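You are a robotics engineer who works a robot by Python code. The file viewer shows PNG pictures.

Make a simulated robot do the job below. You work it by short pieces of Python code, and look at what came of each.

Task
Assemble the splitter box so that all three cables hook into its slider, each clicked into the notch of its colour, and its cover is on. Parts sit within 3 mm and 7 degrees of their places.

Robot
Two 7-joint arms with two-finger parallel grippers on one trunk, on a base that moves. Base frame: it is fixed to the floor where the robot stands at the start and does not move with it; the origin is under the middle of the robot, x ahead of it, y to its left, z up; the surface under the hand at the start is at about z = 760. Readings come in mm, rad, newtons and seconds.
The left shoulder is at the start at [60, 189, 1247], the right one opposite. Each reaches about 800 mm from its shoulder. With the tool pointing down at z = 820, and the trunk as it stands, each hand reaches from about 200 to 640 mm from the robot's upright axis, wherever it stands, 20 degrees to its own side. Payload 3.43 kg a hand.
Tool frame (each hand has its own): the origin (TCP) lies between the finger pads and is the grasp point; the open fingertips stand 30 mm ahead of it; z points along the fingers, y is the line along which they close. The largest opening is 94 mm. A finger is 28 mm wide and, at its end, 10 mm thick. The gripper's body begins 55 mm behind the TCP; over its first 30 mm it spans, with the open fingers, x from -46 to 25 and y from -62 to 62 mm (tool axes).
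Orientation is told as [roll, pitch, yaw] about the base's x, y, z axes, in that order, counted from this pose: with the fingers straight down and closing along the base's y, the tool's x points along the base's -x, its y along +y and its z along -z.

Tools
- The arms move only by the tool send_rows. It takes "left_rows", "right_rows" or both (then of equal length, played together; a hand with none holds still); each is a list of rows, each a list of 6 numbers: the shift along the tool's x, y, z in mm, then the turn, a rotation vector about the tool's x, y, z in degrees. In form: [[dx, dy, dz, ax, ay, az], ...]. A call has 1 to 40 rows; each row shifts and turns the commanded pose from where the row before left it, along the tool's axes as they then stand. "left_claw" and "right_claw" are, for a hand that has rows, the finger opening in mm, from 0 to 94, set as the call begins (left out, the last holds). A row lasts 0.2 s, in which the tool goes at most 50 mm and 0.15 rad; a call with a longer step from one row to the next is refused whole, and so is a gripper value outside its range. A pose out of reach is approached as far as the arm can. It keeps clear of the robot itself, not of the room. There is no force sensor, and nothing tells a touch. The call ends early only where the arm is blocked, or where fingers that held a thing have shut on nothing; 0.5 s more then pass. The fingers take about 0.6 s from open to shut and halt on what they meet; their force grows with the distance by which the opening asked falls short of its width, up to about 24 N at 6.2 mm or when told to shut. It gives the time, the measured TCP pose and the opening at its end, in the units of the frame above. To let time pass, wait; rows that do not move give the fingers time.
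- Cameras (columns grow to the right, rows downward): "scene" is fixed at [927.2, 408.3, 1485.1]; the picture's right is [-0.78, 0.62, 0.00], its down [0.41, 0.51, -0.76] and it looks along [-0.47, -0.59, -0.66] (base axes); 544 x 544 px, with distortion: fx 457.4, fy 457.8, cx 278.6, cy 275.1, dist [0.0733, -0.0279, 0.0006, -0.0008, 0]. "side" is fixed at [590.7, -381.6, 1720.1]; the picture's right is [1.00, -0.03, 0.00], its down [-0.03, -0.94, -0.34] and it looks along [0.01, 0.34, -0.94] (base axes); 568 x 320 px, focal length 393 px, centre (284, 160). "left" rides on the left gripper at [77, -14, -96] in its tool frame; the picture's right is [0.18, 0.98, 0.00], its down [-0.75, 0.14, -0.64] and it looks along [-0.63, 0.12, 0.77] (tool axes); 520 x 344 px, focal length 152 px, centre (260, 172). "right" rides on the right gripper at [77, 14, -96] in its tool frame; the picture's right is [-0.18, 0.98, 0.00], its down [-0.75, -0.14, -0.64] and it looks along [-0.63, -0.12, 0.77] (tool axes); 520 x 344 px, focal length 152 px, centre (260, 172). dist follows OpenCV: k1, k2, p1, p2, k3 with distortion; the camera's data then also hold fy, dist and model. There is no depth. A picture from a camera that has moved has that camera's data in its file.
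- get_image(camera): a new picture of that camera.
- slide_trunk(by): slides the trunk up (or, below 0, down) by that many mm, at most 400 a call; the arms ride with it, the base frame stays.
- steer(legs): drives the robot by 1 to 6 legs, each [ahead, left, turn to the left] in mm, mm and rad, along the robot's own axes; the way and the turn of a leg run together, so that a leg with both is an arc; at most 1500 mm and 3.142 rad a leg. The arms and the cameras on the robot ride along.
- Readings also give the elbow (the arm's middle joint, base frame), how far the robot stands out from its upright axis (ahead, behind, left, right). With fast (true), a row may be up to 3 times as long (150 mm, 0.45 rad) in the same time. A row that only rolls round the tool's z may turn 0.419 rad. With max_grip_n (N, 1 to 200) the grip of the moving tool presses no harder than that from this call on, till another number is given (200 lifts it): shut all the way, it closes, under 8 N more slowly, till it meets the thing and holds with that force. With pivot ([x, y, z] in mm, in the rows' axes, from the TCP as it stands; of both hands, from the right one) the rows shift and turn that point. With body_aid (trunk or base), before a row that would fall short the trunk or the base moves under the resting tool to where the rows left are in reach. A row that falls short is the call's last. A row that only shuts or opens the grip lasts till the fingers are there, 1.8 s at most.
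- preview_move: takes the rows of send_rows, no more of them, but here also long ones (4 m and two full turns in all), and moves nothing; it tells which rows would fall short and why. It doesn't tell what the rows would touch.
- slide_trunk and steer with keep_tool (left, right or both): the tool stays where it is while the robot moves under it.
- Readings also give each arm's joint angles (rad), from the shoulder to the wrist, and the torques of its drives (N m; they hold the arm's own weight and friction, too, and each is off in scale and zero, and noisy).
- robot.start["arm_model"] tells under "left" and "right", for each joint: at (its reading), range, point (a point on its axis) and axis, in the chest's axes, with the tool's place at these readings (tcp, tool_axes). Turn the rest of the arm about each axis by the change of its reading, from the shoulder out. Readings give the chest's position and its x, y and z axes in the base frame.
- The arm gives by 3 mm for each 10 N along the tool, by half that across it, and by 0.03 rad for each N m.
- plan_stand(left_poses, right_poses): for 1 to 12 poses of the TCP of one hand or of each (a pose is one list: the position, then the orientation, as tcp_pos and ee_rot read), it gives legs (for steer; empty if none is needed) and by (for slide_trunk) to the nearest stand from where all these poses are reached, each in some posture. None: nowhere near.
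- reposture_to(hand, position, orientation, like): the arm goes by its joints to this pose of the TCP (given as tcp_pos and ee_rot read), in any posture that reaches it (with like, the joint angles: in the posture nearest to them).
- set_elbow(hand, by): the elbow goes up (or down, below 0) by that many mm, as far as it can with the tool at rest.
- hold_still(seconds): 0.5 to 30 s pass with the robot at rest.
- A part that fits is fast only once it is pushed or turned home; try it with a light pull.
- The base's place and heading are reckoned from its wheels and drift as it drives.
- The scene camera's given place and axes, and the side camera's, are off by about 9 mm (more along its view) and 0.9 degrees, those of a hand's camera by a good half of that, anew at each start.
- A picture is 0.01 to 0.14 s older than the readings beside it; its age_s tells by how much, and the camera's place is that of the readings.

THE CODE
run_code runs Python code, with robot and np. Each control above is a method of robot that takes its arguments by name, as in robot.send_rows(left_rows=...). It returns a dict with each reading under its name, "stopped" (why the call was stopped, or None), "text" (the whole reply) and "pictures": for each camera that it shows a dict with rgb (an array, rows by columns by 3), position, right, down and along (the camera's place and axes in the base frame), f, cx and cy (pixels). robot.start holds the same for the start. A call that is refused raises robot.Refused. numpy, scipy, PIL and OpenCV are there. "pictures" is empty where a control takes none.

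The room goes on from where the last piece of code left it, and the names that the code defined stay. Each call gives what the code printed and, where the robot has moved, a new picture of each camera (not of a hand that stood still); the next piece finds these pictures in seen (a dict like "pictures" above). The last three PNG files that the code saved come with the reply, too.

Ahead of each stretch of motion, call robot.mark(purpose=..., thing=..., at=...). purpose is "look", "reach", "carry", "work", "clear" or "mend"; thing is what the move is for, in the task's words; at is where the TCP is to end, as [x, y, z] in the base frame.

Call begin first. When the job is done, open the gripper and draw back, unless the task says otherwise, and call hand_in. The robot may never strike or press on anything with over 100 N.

Request:
begin()

```text
The code runs in /workdir/runs/start0.
clock: 0.0
left_tcp_pos: [524.1, 49.0, 1011.3]
left_ee_rot: [0.0, 0.002, 0.0]
left_finger_gap: 93.9
left_joint angles: [-0.293, 0.864, 0.206, 1.34, 0.0, 0.731, 0.293]
left_joint torques: [1.65, -16.86, -11.43, -6.71, -0.36, 0.29, -0.39]
left_elbow: [326.8, 112.0, 1397.0]
right_tcp_pos: [340.6, -237.0, 1109.5]
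right_ee_rot: [-0.001, -0.001, -0.001]
right_finger_gap: 93.9
right_joint angles: [0.169, 0.12, 0.311, 2.19, 0.0, 0.518, -0.169]
right_joint torques: [-0.08, -7.3, -6.19, -3.78, -0.01, -0.05, -0.01]
right_elbow: [174.9, -208.4, 1533.9]
trunk travel left (down, up): [-819.0, 171.0]
robot x, y, heading: [2.3, -2.8, 0.006]
stands out: [575.0, 230.0, 270.0, 299.0]
chest position: [2.2, -0.1, 1246.2]
chest axes: [[1.0, 0.0, -0.0017], [0.0, 1.0, 0.0006], [0.0017, -0.0006, 1.0]]
at 0 s; pictures: scene, right, left, side
```

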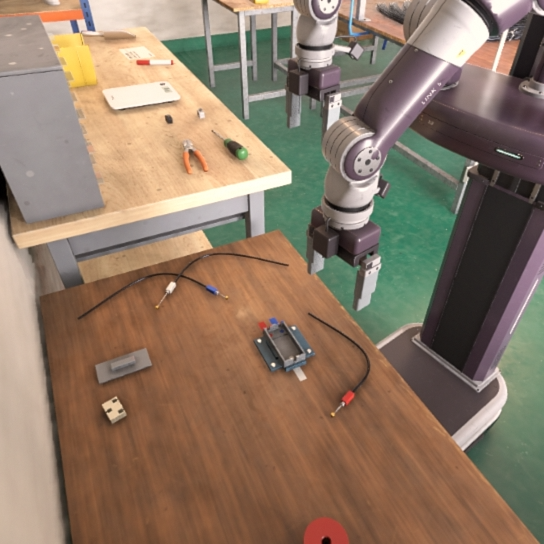

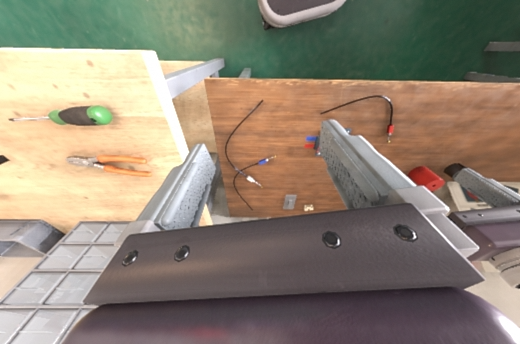

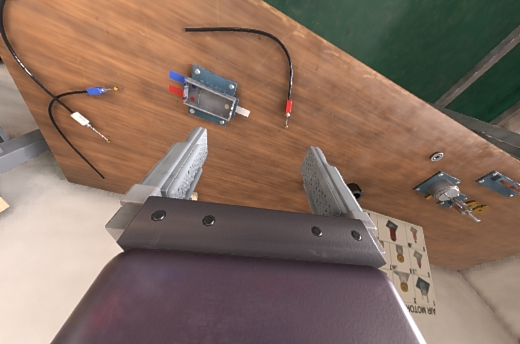

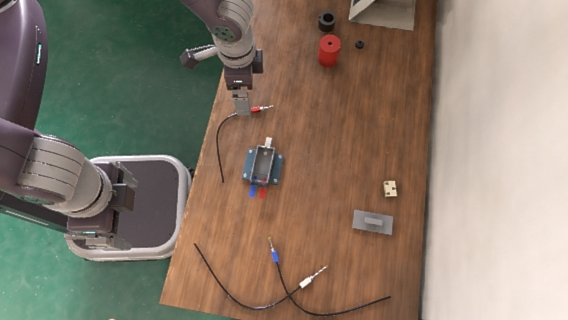

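```python
from PIL import Image
import cv2
print(robot.start.keys())
P=robot.start['pictures']
for k,v in P.items():
    print(k,{a:(b if a!='rgb' else b.shape) for a,b in v.items()})
def crop(p,box,s,name):
    im=Image.fromarray(p['rgb']).crop(box)
    im=im.resize((im.width*s,im.height*s),Image.BICUBIC); im.save(name)
crop(P['scene'],(60,230,400,450),4,'a.png')
crop(P['side'],(170,90,430,320),5,'b.png')
crop(P['left'],(30,10,330,180),5,'c.png')
print(robot.start['arm_model'])
```

```text
dict_keys(['stopped', 'text', 'clock', 'left_tcp_pos', 'left_ee_rot', 'left_finger_gap', 'left_joint angles', 'left_joint torques', 'left_elbow', 'right_tcp_pos', 'right_ee_rot', 'right_finger_gap', 'right_joint angles', 'right_joint torques', 'right_elbow', 'trunk travel left (down, up)', 'robot x, y, heading', 'stands out', 'chest position', 'chest axes', 'pictures', 'arm_model'])
scene {'position': array([ 927.2,  408.3, 1485.1]), 'right': array([-0.7834,  0.6215,  0.    ]), 'down': array([ 0.4071,  0.5131, -0.7556]), 'along': array([-0.4696, -0.592 , -0.655 ]), 'f': 457.4, 'cx': 278.6, 'cy': 275.1, 'fy': 457.8, 'dist': array([ 0.0733, -0.0279,  0.0006, -0.0008,  0.    ]), 'model': 'radial', 'age_s': 0.016, 'rgb': (544, 544, 3)}
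right {'position': array([ 263.8, -223.3, 1206.7]), 'right': array([ 0.1852,  0.9827, -0.0011]), 'down': array([ 0.7542, -0.1414,  0.6414]), 'along': array([ 0.6301, -0.1195, -0.7673]), 'f': 152.5, 'cx': 260.0, 'cy': 172.0, 'age_s': 0.016, 'rgb': (344, 520, 3)}
left {'position': array([ 449.5,   35.3, 1106.8]), 'right': array([-0.1836,  0.983 ,  0.0014]), 'down': array([0.755 , 0.1402, 0.6405]), 'along': array([ 0.6295,  0.1187, -0.768 ]), 'f': 152.5, 'cx': 260.0, 'cy': 172.0, 'age_s': 0.014, 'rgb': (344, 520, 3)}
side {'position': array([ 590.7, -381.6, 1720.1]), 'right': array([ 0.9995, -0.0304,  0.    ]), 'down': array([-0.0286, -0.9413, -0.3364]), 'along': array([ 0.0102,  0.3362, -0.9417]), 'f': 392.8, 'cx': 284.0, 'cy': 160.0, 'age_s': 0.028, 'rgb': (320, 568, 3)}
{'left': {'at': [-0.29252, 0.86376, 0.20647, 1.34006, -0.00035, 0.73077, 0.29287], 'range': [[-2.25147, 2.25147], [-0.31416, 2.70526], [-0.45379, 1.65806], [0.03491, 2.56563], [-2.86234, 2.86234], [-2.00713, 0.95993], [-3.00197, 3.00197]], 'point': [[58.0, 189.5, -99.6], [57.8, 189.5, 0.4], [173.2, 154.8, 103.7], [322.5, 109.9, 149.8], [402.6, 85.7, 108.7], [520.5, 50.2, -28.0], [520.6, 50.2, -98.0]], 'axis': [[-0.0017, 0.0006, 1.0], [0.2883, 0.9575, 0.0], [0.2883, 0.9575, 0.0], [0.2883, 0.9575, 0.0], [-0.6408, 0.193, 0.743], [0.2886, 0.9575, 0.0002], [-0.0025, 0.0005, 1.0]], 'slides': [False, False, False, False, False, False, False], 'tcp': [521.0, 50.1, -233.0], 'tool_axes': [[-1.0, 0.0, -0.0025], [0.0, 1.0, -0.0005], [0.0025, -0.0005, -1.0]]}, 'right': {'at': [0.16912, 0.1206, 0.31154, 2.19004, 0.00017, 0.51906, -0.16947], 'range': [[-2.25147, 2.25147], [-0.31416, 2.70526], [-0.45379, 1.65806], [0.03491, 2.56563], [-2.86234, 2.86234], [-2.00713, 0.95993], [-3.00197, 3.00197]], 'point': [[58.0, -188.2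, -99.4], [57.8, -188.1, 0.6], [76.4, -191.3, 158.3], [172.7, -207.7, 288.1], [244.9, -220.0, 230.3], [335.2, -235.4, 70.8], [335.3, -235.5, 0.8]], 'axis': [[0.0017, -0.0006, -1.0], [0.1682, 0.9857, -0.0003], [0.1682, 0.9857, -0.0003], [0.1682, 0.9857, -0.0003], [0.4909, -0.084, -0.8671], [0.1684, 0.9857, -0.0002], [0.0023, -0.0006, -1.0]], 'slides': [False, False, False, False, False, False, False], 'tcp': [335.6, -235.6, -134.2], 'tool_axes': [[-1.0, -0.0002, -0.0023], [-0.0002, 1.0, -0.0006], [0.0023, -0.0006, -1.0]]}}
at 0 s; pictures: a.png, b.png, c.png
```

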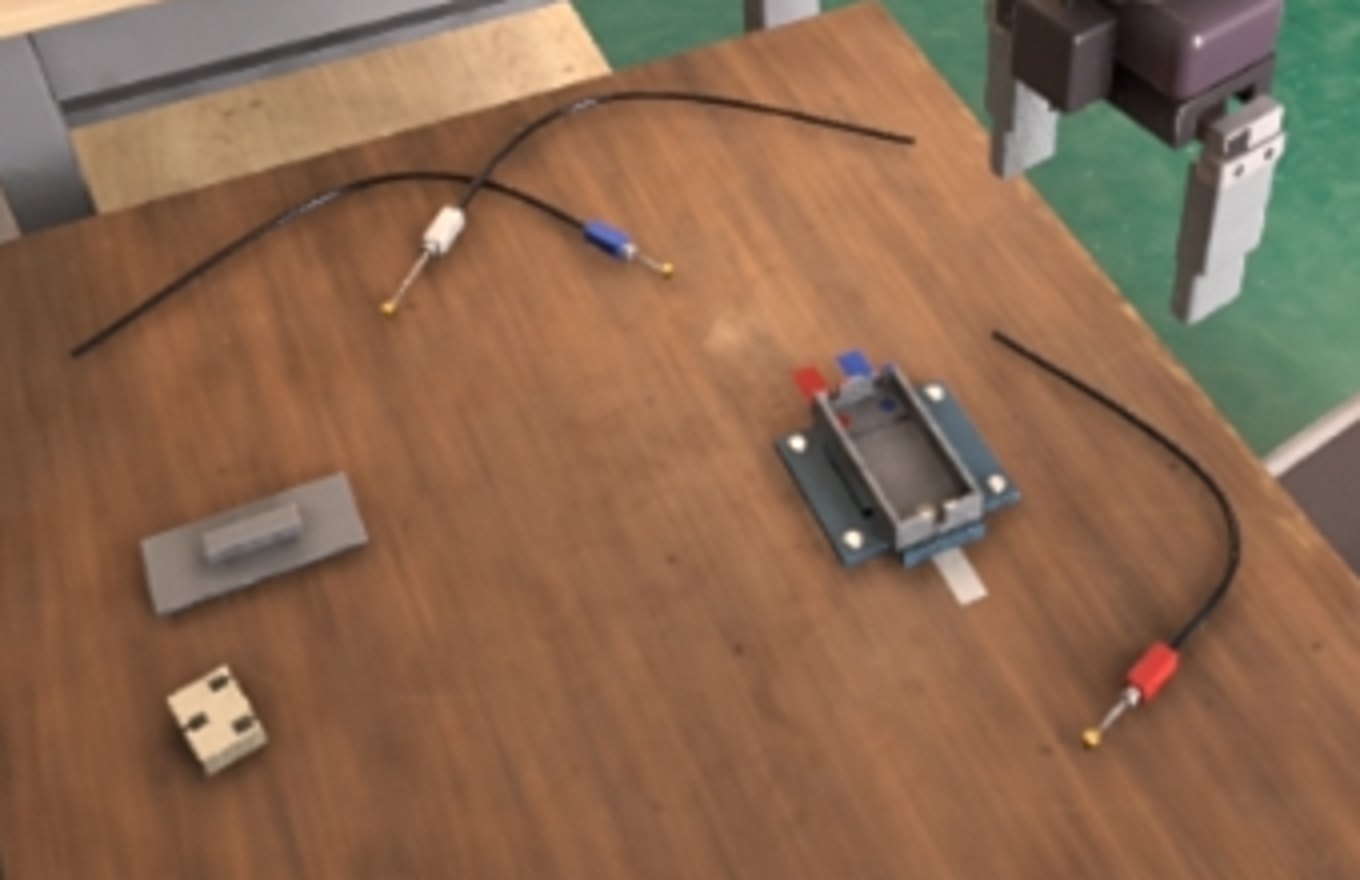

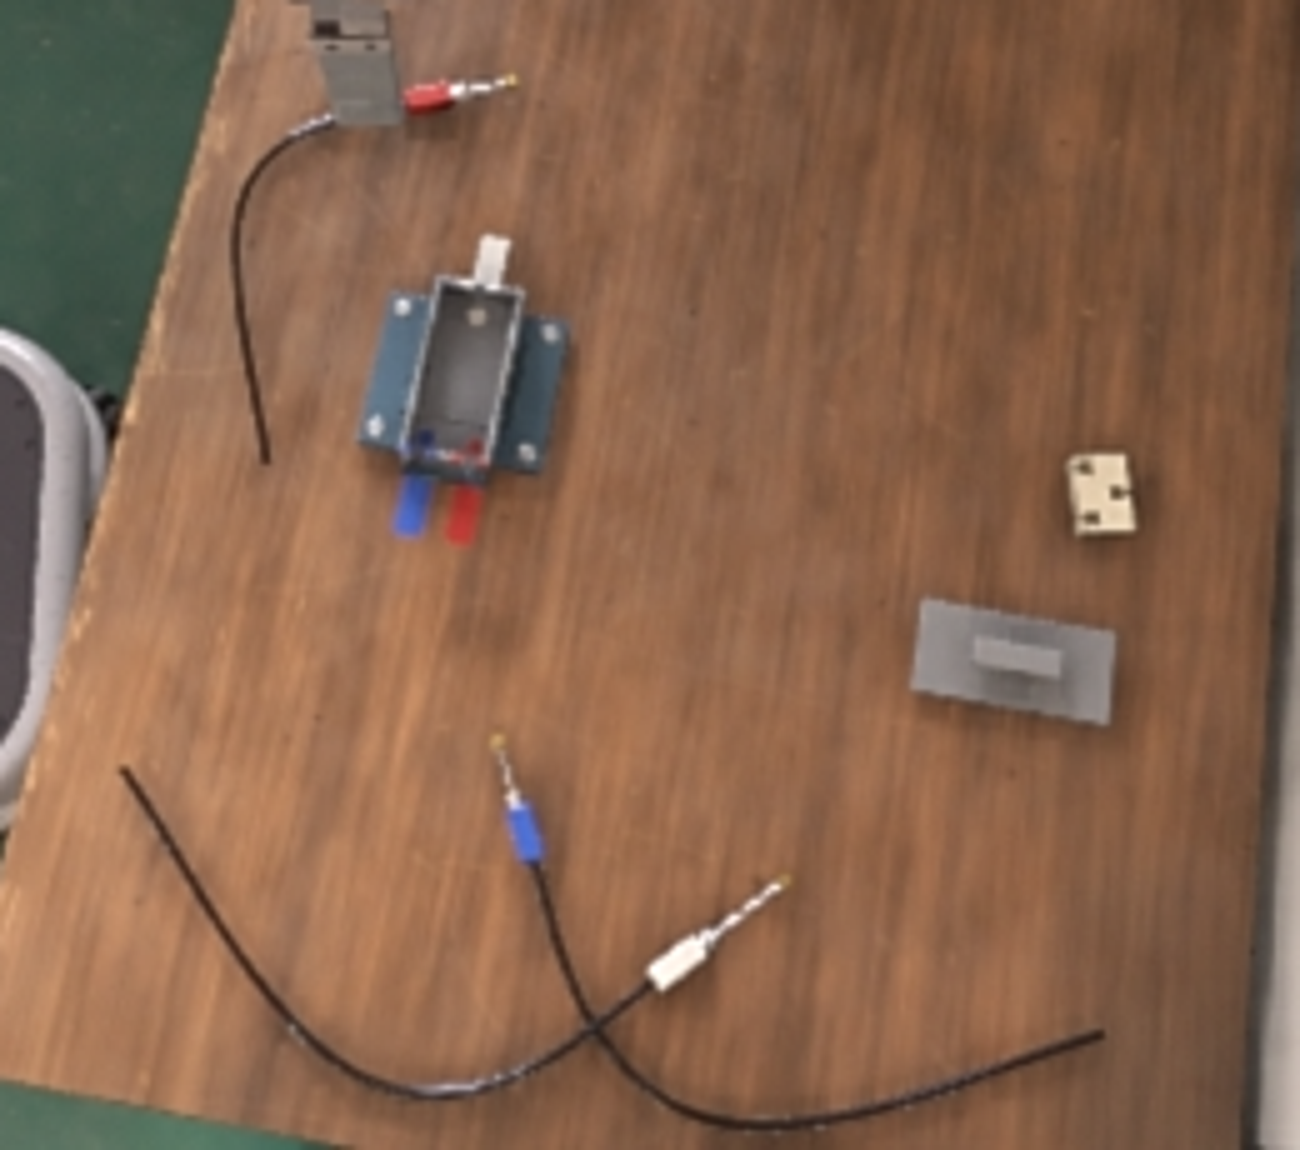

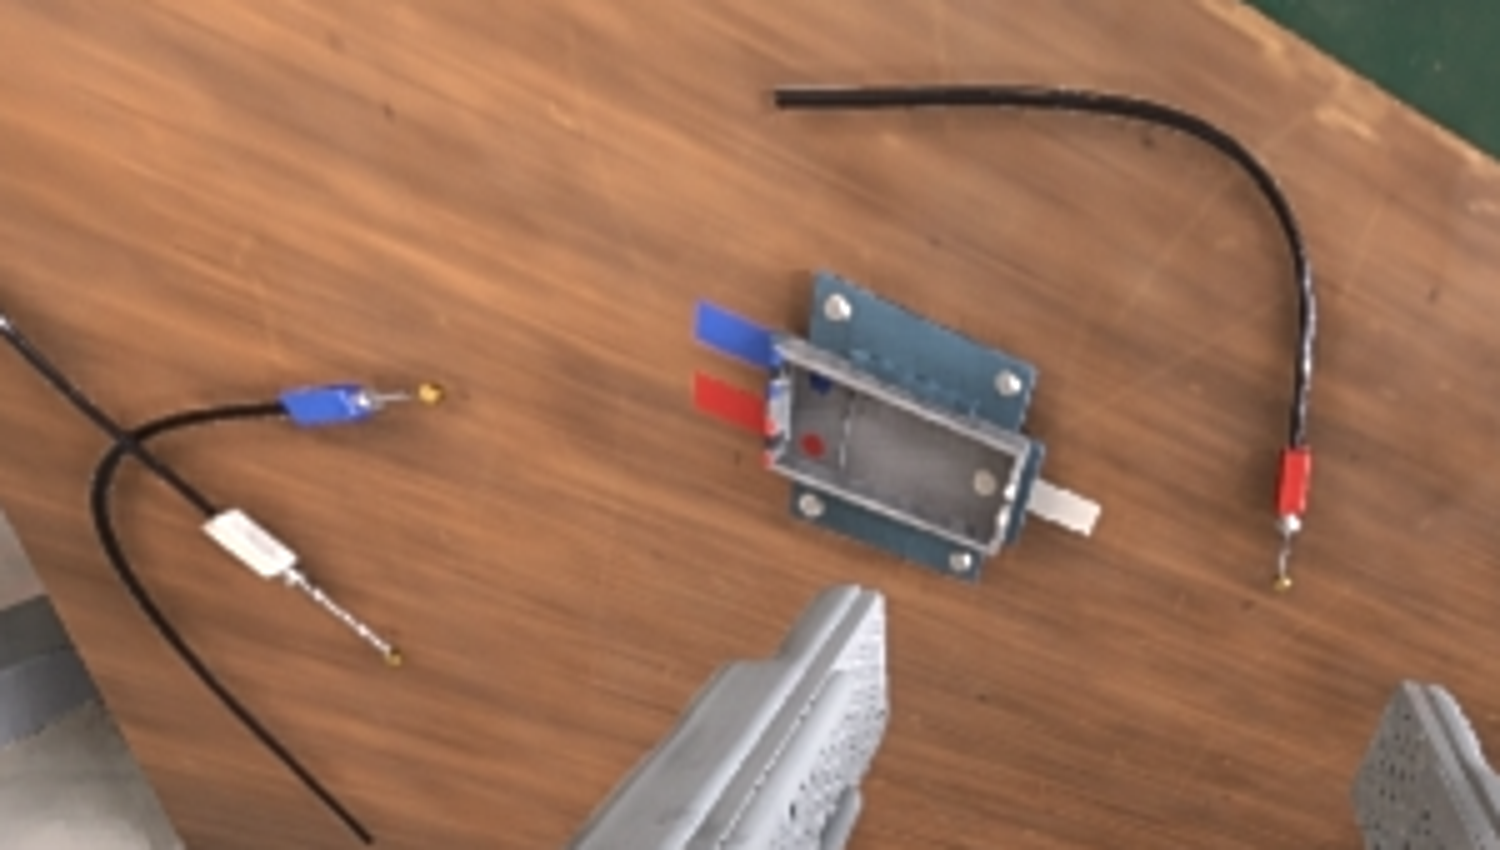

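```python
from scipy.spatial.transform import Rotation as Rot
from scipy.optimize import least_squares
def camR(p):
    R=np.array([p['right'],p['down'],p['along']],float).T
    u,_,vt=np.linalg.svd(R); return u@vt
def ray(p,uv):
    u,v=uv
    if 'dist' in p:
        K=np.array([[p['f'],0,p['cx']],[0,p['fy'],p['cy']],[0,0,1]])
        x,y=cv2.undistortPoints(np.array([[[u,v]]],float),K,np.array(p['dist']))[0,0]
    else: x,y=(u-p['cx'])/p['f'],(v-p['cy'])/p['f']
    d=camR(p)@np.array([x,y,1]); return np.array(p['position'],float),d/np.linalg.norm(d)
def onz(p,uv,z):
    o,d=ray(p,uv); return o+d*(z-o[2])/d[2]
def proj(p,X):
    X=np.atleast_2d(X); c=(X-p['position'])@camR(p)
    x=c[:,0]/c[:,2]; y=c[:,1]/c[:,2]
    if 'dist' in p:
        k1,k2,p1,p2,k3=p['dist']; r2=x*x+y*y; rad=1+k1*r2+k2*r2**2+k3*r2**3
        x,y=x*rad+2*p1*x*y+p2*(r2+2*x*x), y*rad+p1*(r2+2*y*y)+2*p2*x*y
    return np.stack([p['f']*x+p['cx'],p.get('fy',p['f'])*y+p['cy']],1)
def ortho(p,c,half,z,s=4,ang=0):
    # top view: right=+x', up=+y'
    hx,hy=(half,half) if np.isscalar(half) else half
    xs=np.arange(-hx,hx,1/s); ys=np.arange(hy,-hy,-1/s)
    gx,gy=np.meshgrid(xs,ys); ca,sa=np.cos(ang),np.sin(ang)
    X=np.stack([c[0]+ca*gx-sa*gy,c[1]+sa*gx+ca*gy,np.full_like(gx,z)],-1).reshape(-1,3)
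    uv=proj(p,X).reshape(gx.shape+(2,)).astype(np.float32)
    return cv2.remap(p['rgb'],uv[...,0]-0.5,uv[...,1]-0.5,cv2.INTER_CUBIC)
def zoom(p,box,s,name=None,grid=10):
    from PIL import ImageDraw
    im=Image.fromarray(p['rgb']).crop(box); im=im.resize((im.width*s,im.height*s),Image.BICUBIC)
    d=ImageDraw.Draw(im)
    for u in range(-(-box[0]//grid)*grid,box[2],grid):
        d.line([((u-box[0])*s,0),((u-box[0])*s,8)],fill='yellow'); d.text(((u-box[0])*s+2,8),str(u),fill='yellow')
    for v in range(-(-box[1]//grid)*grid,box[3],grid):
        d.line([(0,(v-box[1])*s),(8,(v-box[1])*s)],fill='yellow'); d.text((10,(v-box[1])*s-4),str(v),fill='yellow')
    if name: im.save(name)
    return im
zoom(P['scene'],(245,305,325,390),12,'a.png')
zoom(P['side'],(230,130,300,205),14,'b.png')
zoom(P['left'],(160,55,260,135),12,'c.png')
```

```text
at 0 s; pictures: a.png, b.png, c.png
```

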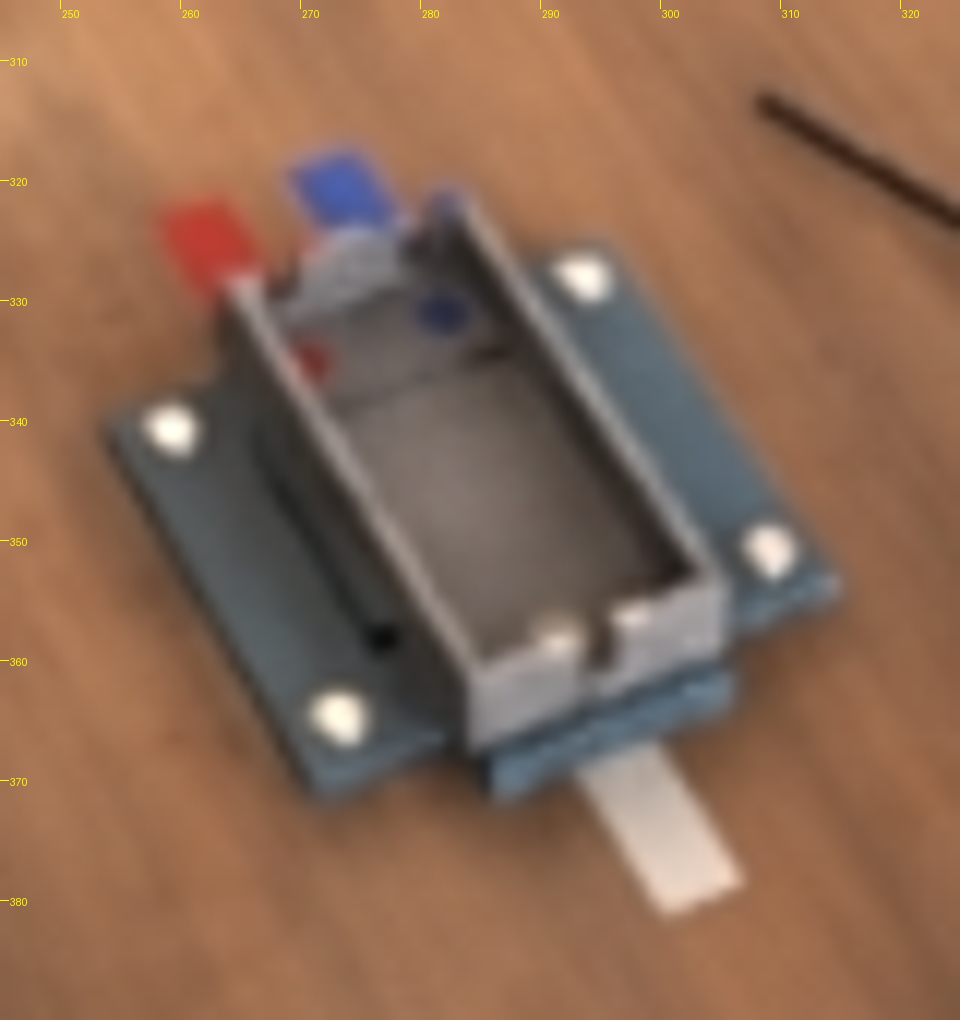

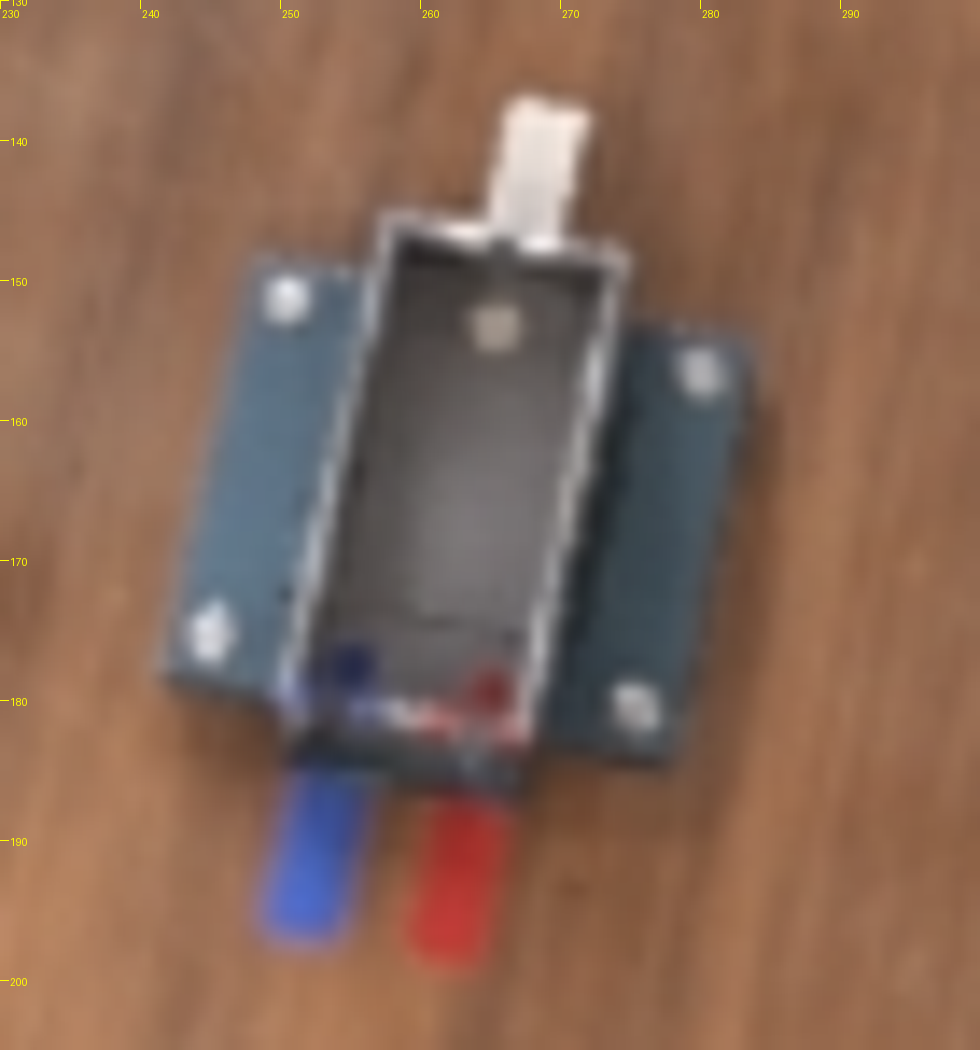

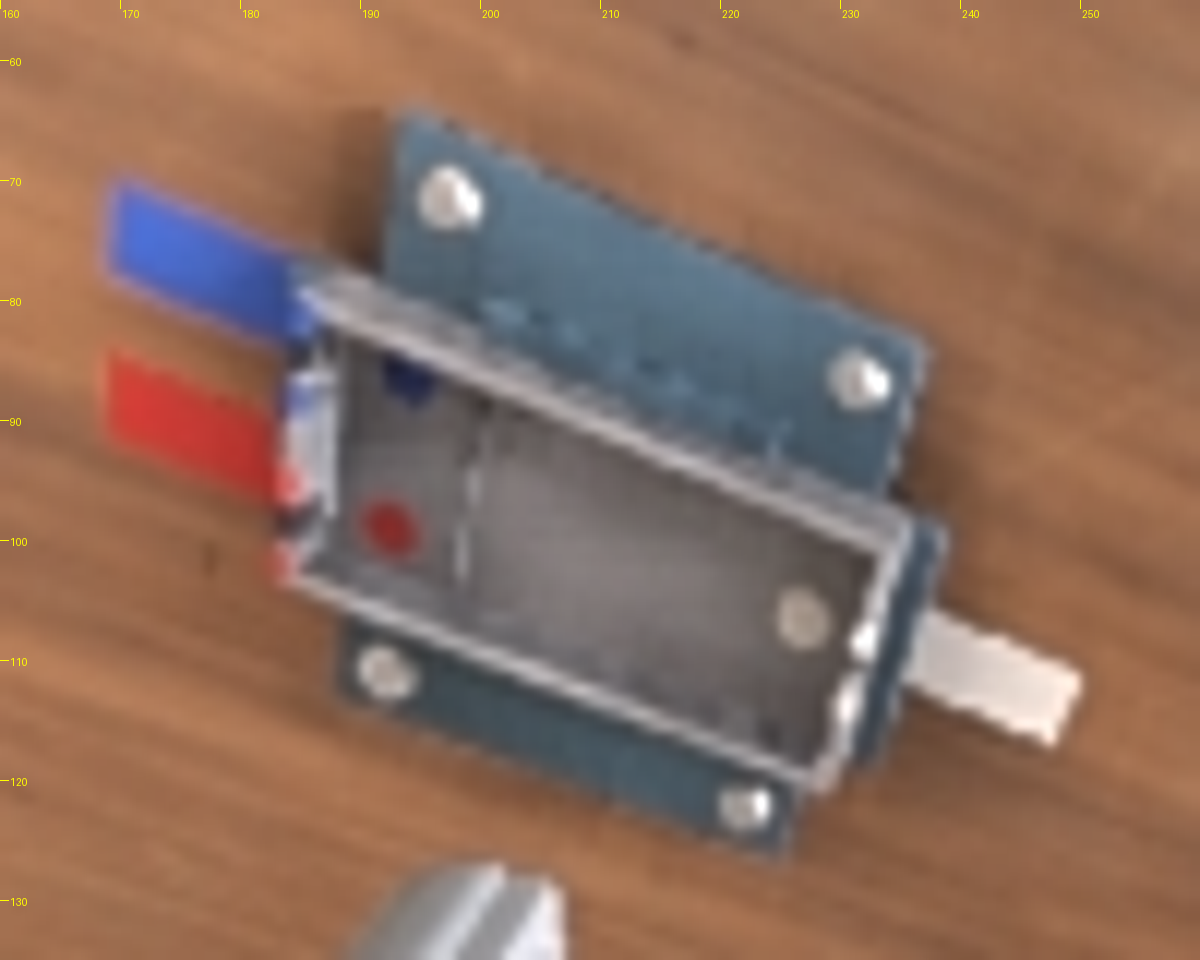

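```python
def cat(ims,name):
    W=sum(i.width for i in ims); H=max(i.height for i in ims); o=Image.new('RGB',(W,H)); x=0
    for i in ims: o.paste(i,(x,0)); x+=i.width
    o.save(name)
cat([zoom(P['scene'],(88,340,160,430),11),zoom(P['side'],(345,170,410,245),12)],'a.png')
cat([zoom(P['scene'],(145,265,240,315),10),zoom(P['side'],(260,230,335,305),10)],'b.png')
zoom(P['right'],(215,90,405,220),8,'c.png')
```

```text
at 0 s; pictures: a.png, b.png, c.png
```

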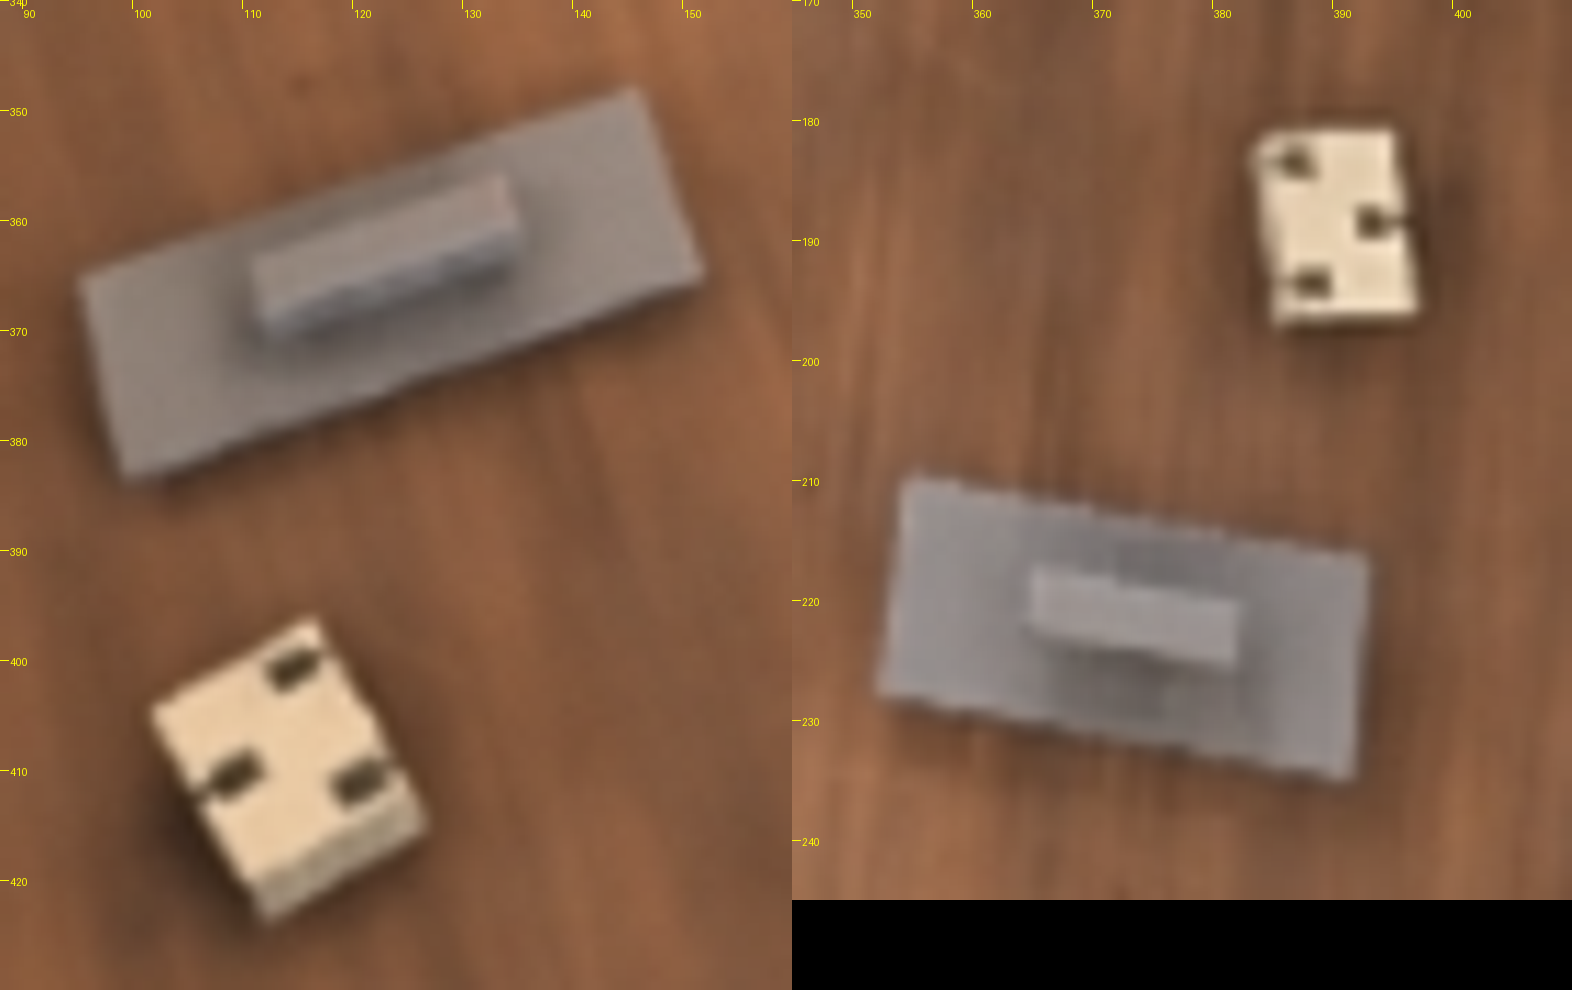

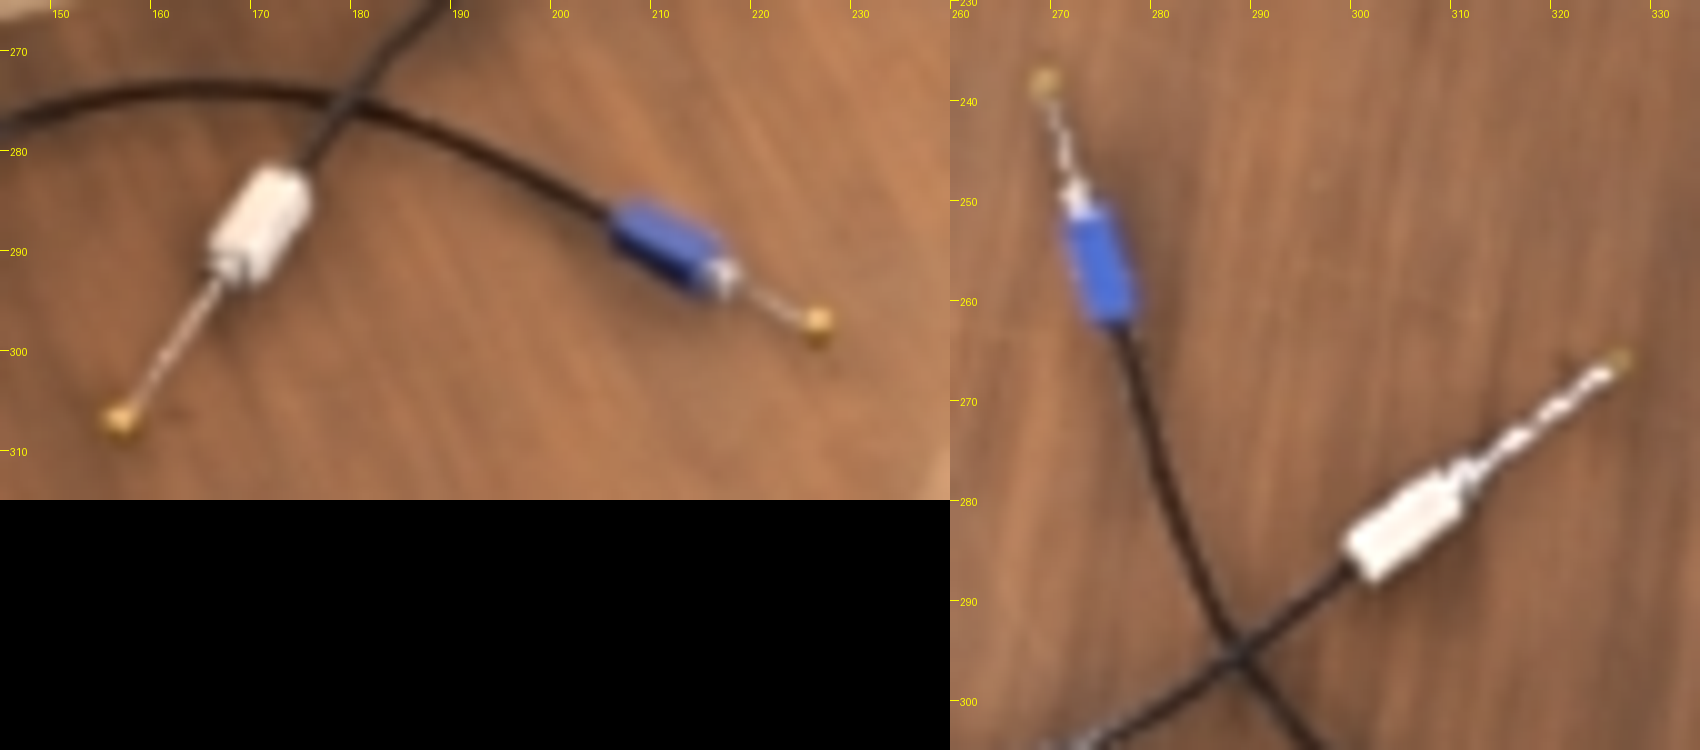

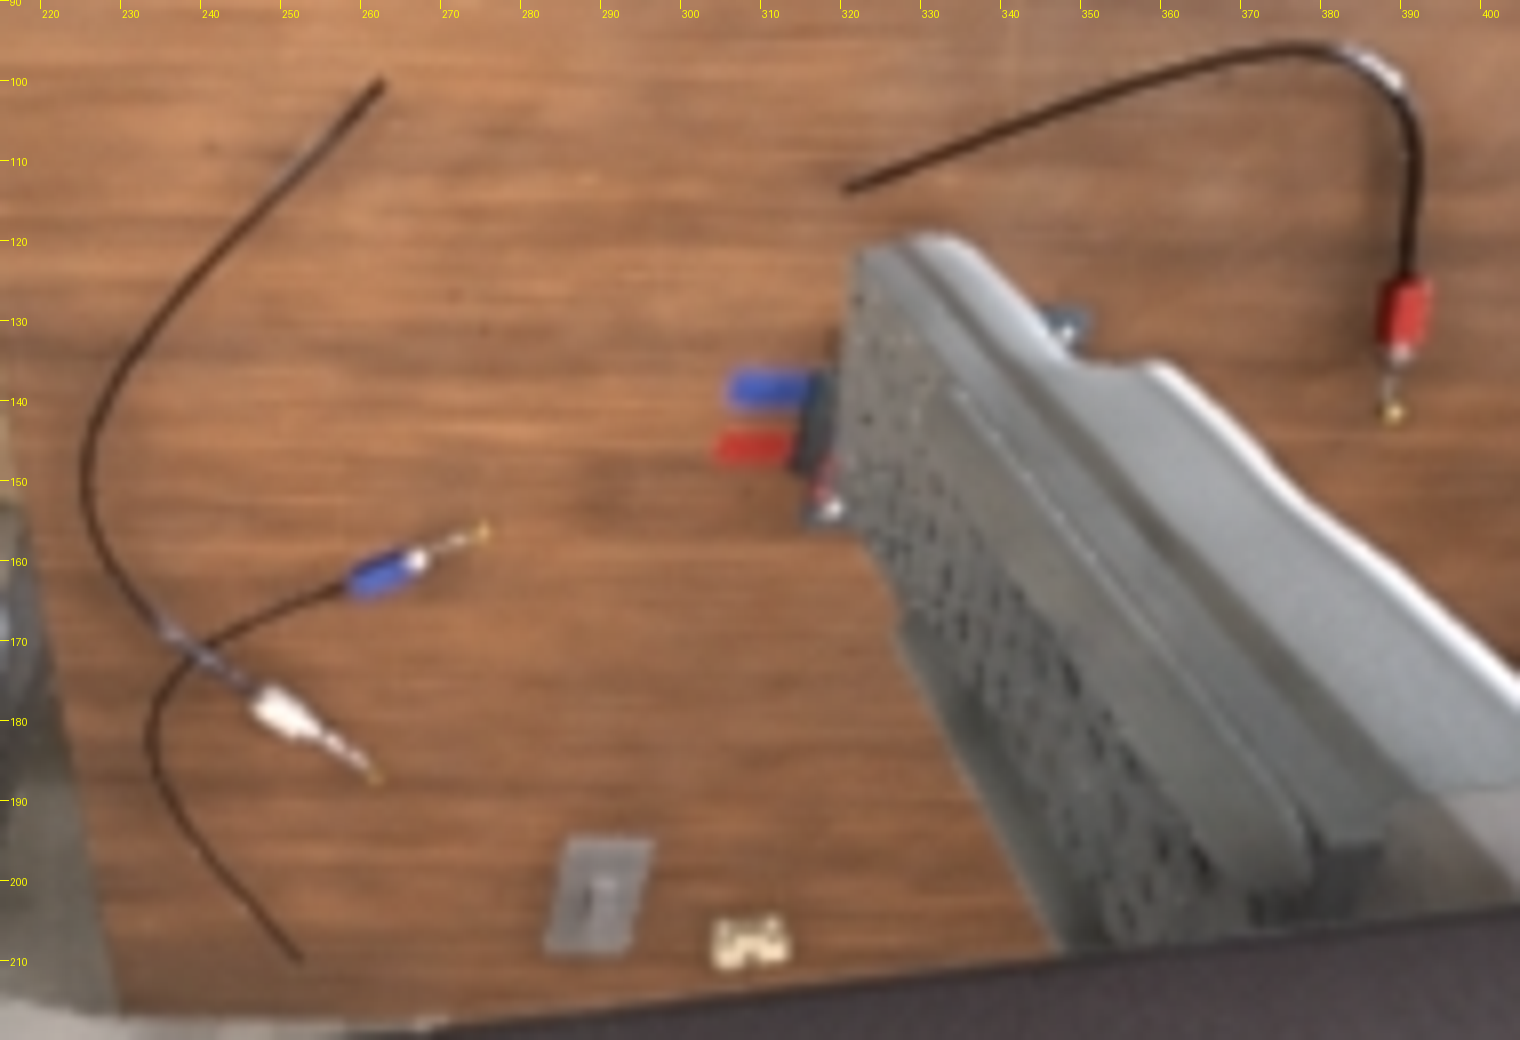

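```python
cat([zoom(P['left'],(40,75,130,185),9),zoom(P['left'],(175,15,305,135),7)],'a.png')
cat([zoom(P['scene'],(280,255,380,425),6),zoom(P['scene'],(70,300,100,330),10),zoom(P['side'],(185,95,285,255),6)],'b.png')
cat([zoom(P['side'],(375,285,405,310),10),zoom(P['side'],(170,20,290,125),6),zoom(P['scene'],(295,220,395,320),6)],'c.png')
```

```text
at 0 s; pictures: a.png, b.png, c.png
```

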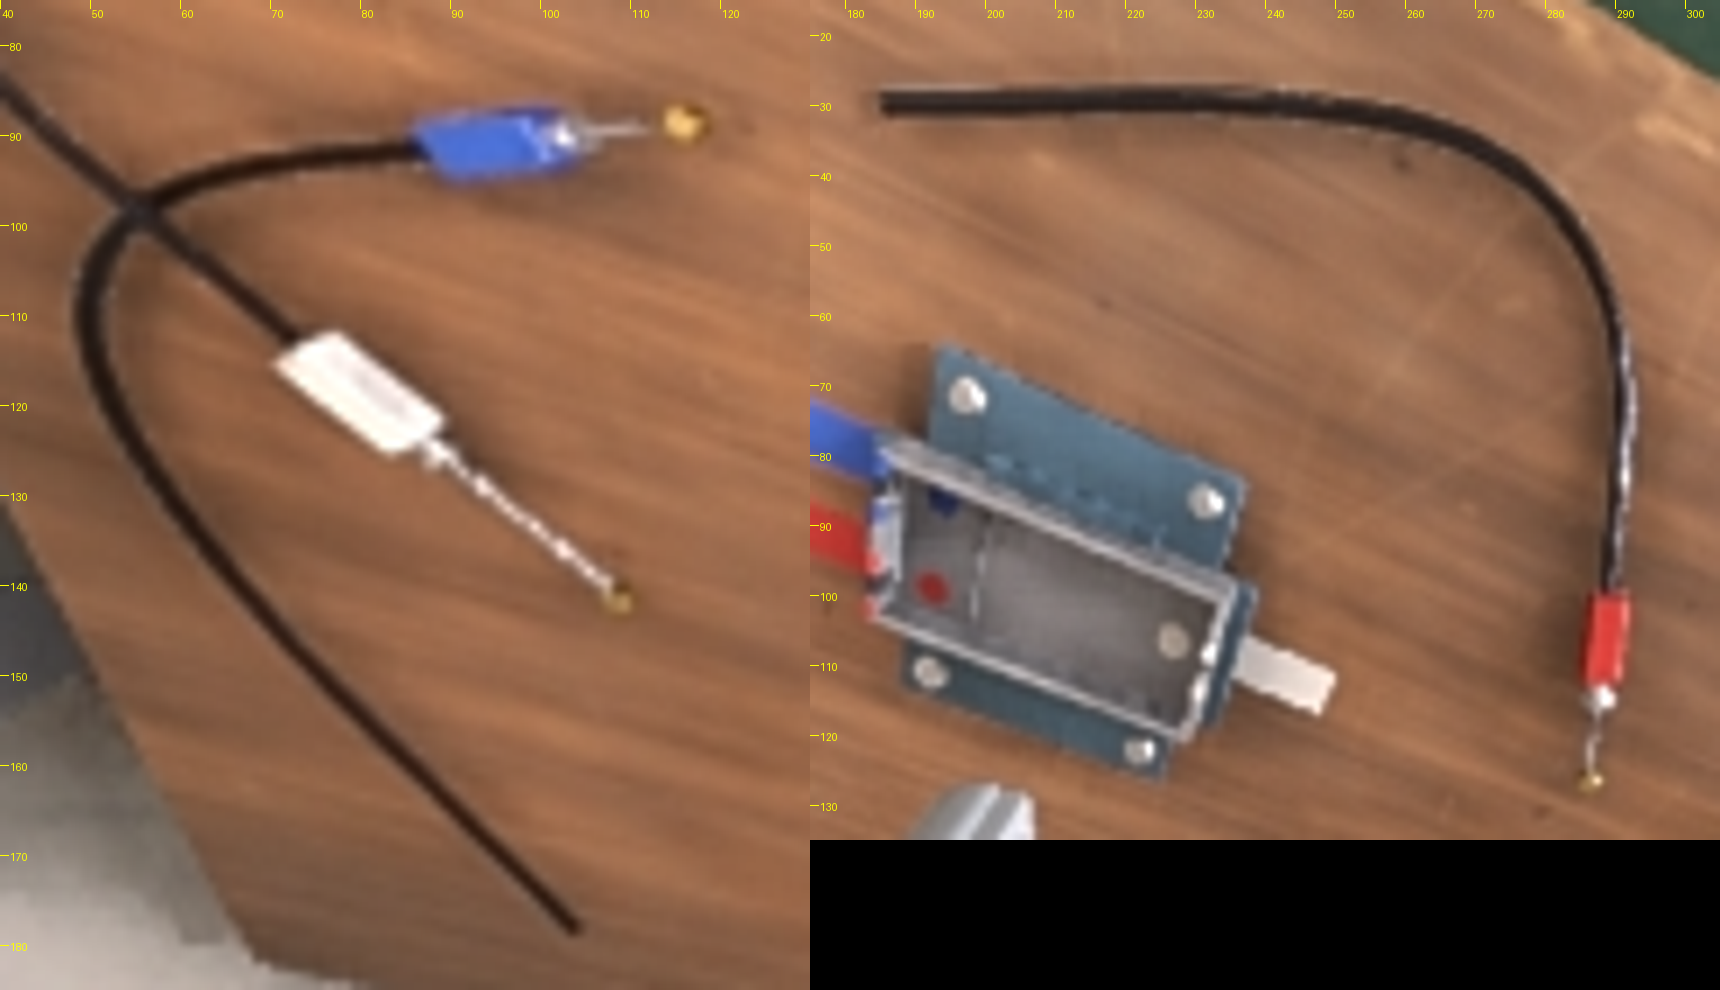

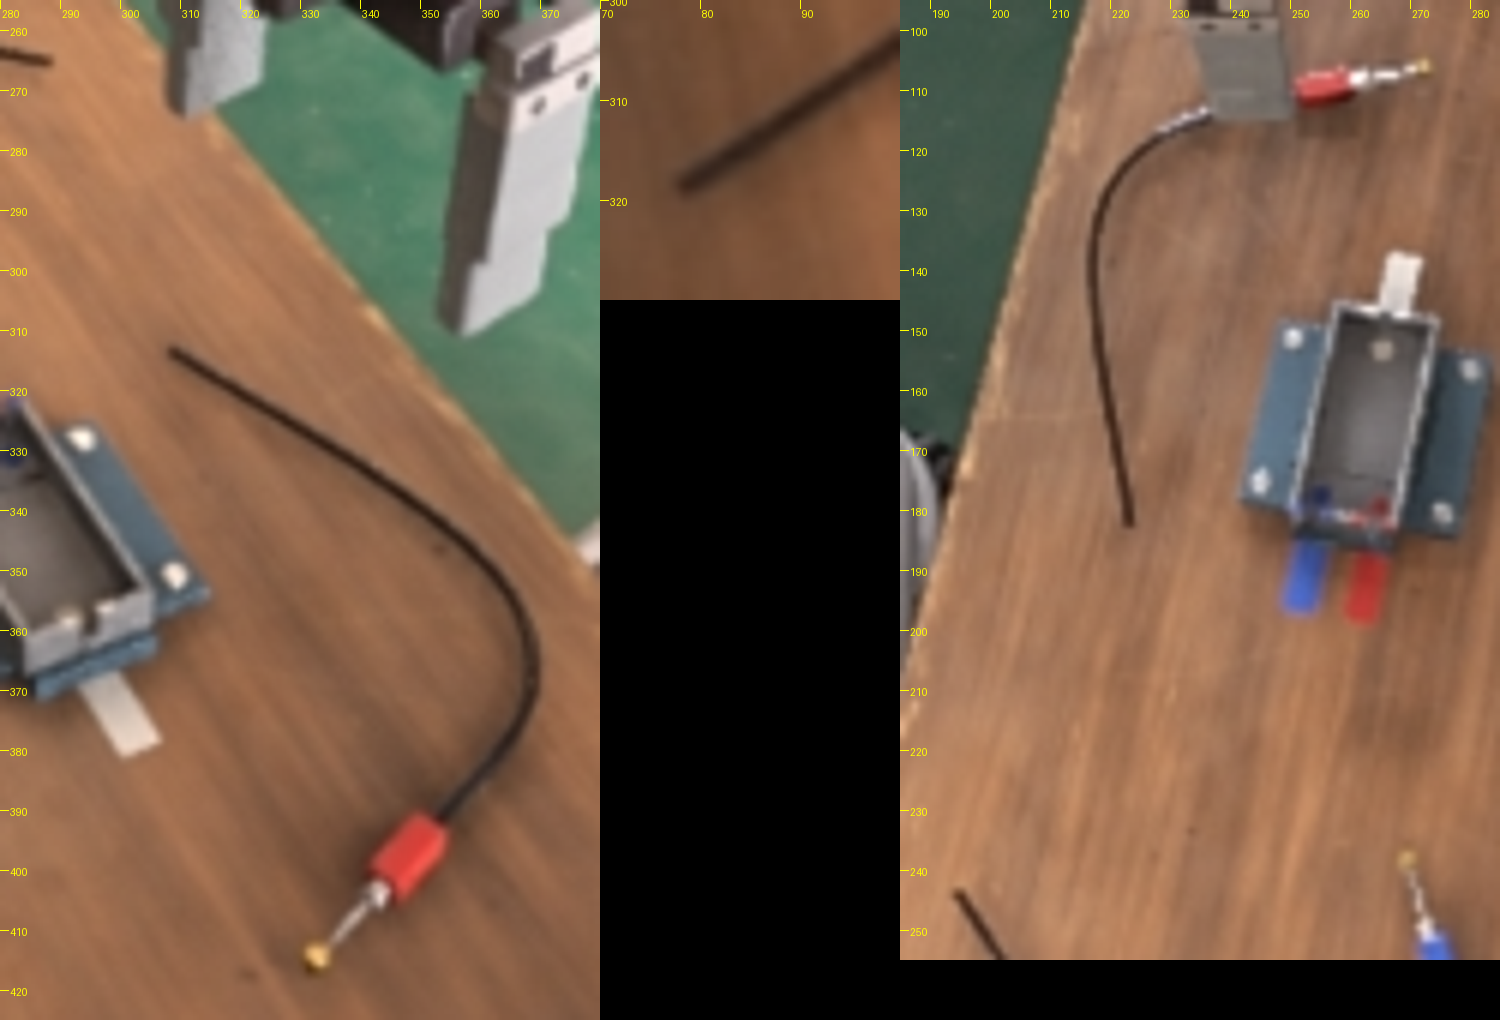

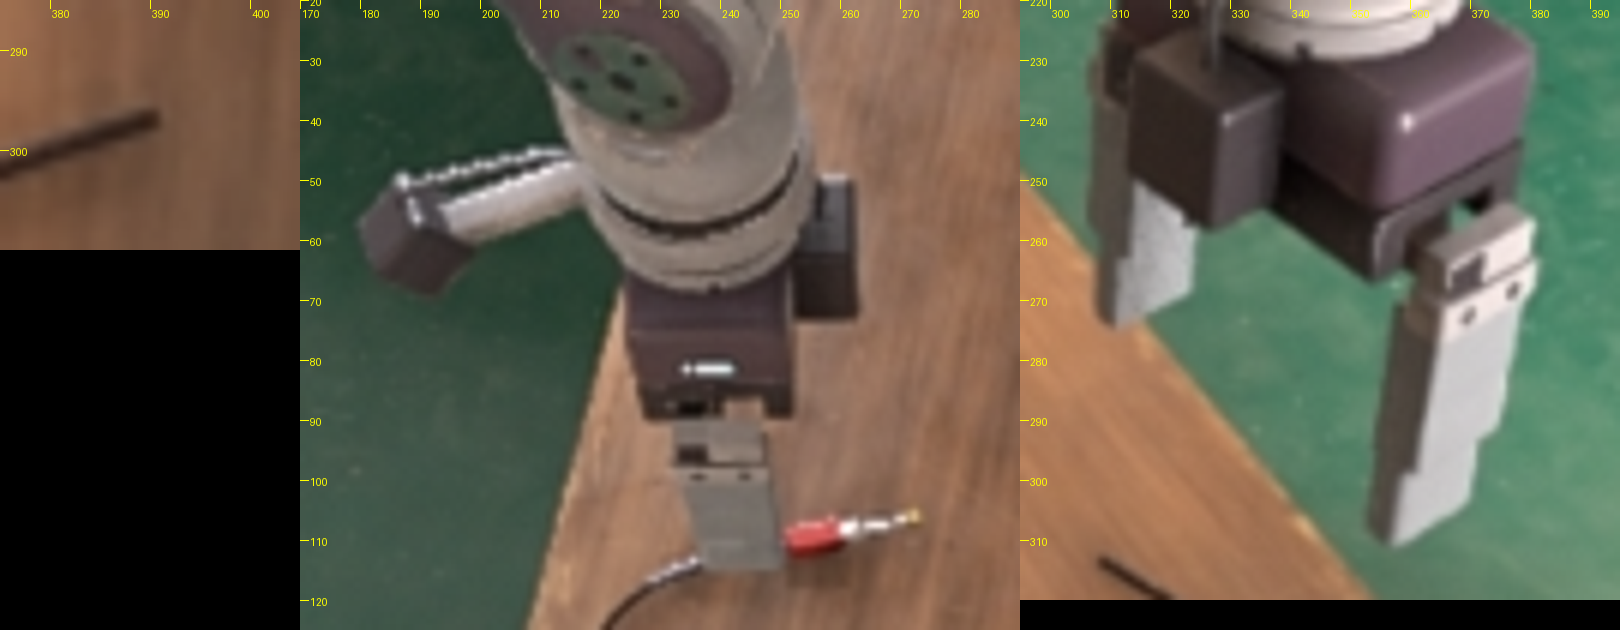

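```python
np.set_printoptions(precision=2,suppress=True,linewidth=160)
for i in range(2):
    r=robot.get_image(camera='left'); print(r.keys()); print(r['text']); print({a:b for a,b in r['pictures']['left'].items() if a!='rgb'})
R0=np.diag([-1.,1,-1])
def toolR(rpy): return Rot.from_euler('xyz',rpy).as_matrix()@R0
for h in ('left','right'):
    Rt=toolR(robot.start[h+'_ee_rot']); print(robot.start[h+'_tcp_pos'],robot.start[h+'_ee_rot'])
    print(Rt.T@(P[h]['position']-robot.start[h+'_tcp_pos'])); print((Rt.T@camR(P[h])).T.round(4).tolist())
```

```text
dict_keys(['stopped', 'text', 'taken', 'pictures'])
taken
{'position': array([ 449.5,   35.3, 1106.8]), 'right': array([-0.18,  0.98,  0.  ]), 'down': array([0.76, 0.14, 0.64]), 'along': array([ 0.63,  0.12, -0.77]), 'f': 152.5, 'cx': 260.0, 'cy': 172.0, 'age_s': 0.014}
dict_keys(['stopped', 'text', 'taken', 'pictures'])
taken
{'position': array([ 449.5,   35.3, 1106.8]), 'right': array([-0.18,  0.98,  0.  ]), 'down': array([0.76, 0.14, 0.64]), 'along': array([ 0.63,  0.12, -0.77]), 'f': 152.5, 'cx': 260.0, 'cy': 172.0, 'age_s': 0.014}
[524.1, 49.0, 1011.3] [0.0, 0.002, 0.0]
[ 74.79 -13.7  -95.35]
[[0.1836, 0.983, -0.001], [-0.7538, 0.1402, -0.642], [-0.631, 0.1187, 0.7667]]
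[340.6, -237.0, 1109.5] [-0.001, -0.001, -0.001]
[ 76.72  13.53 -97.29]
[[-0.1842, 0.9829, 0.0003], [-0.7549, -0.1413, -0.6404], [-0.6294, -0.1182, 0.768]]
at 0 s; pictures: none, as the robot has not moved
```

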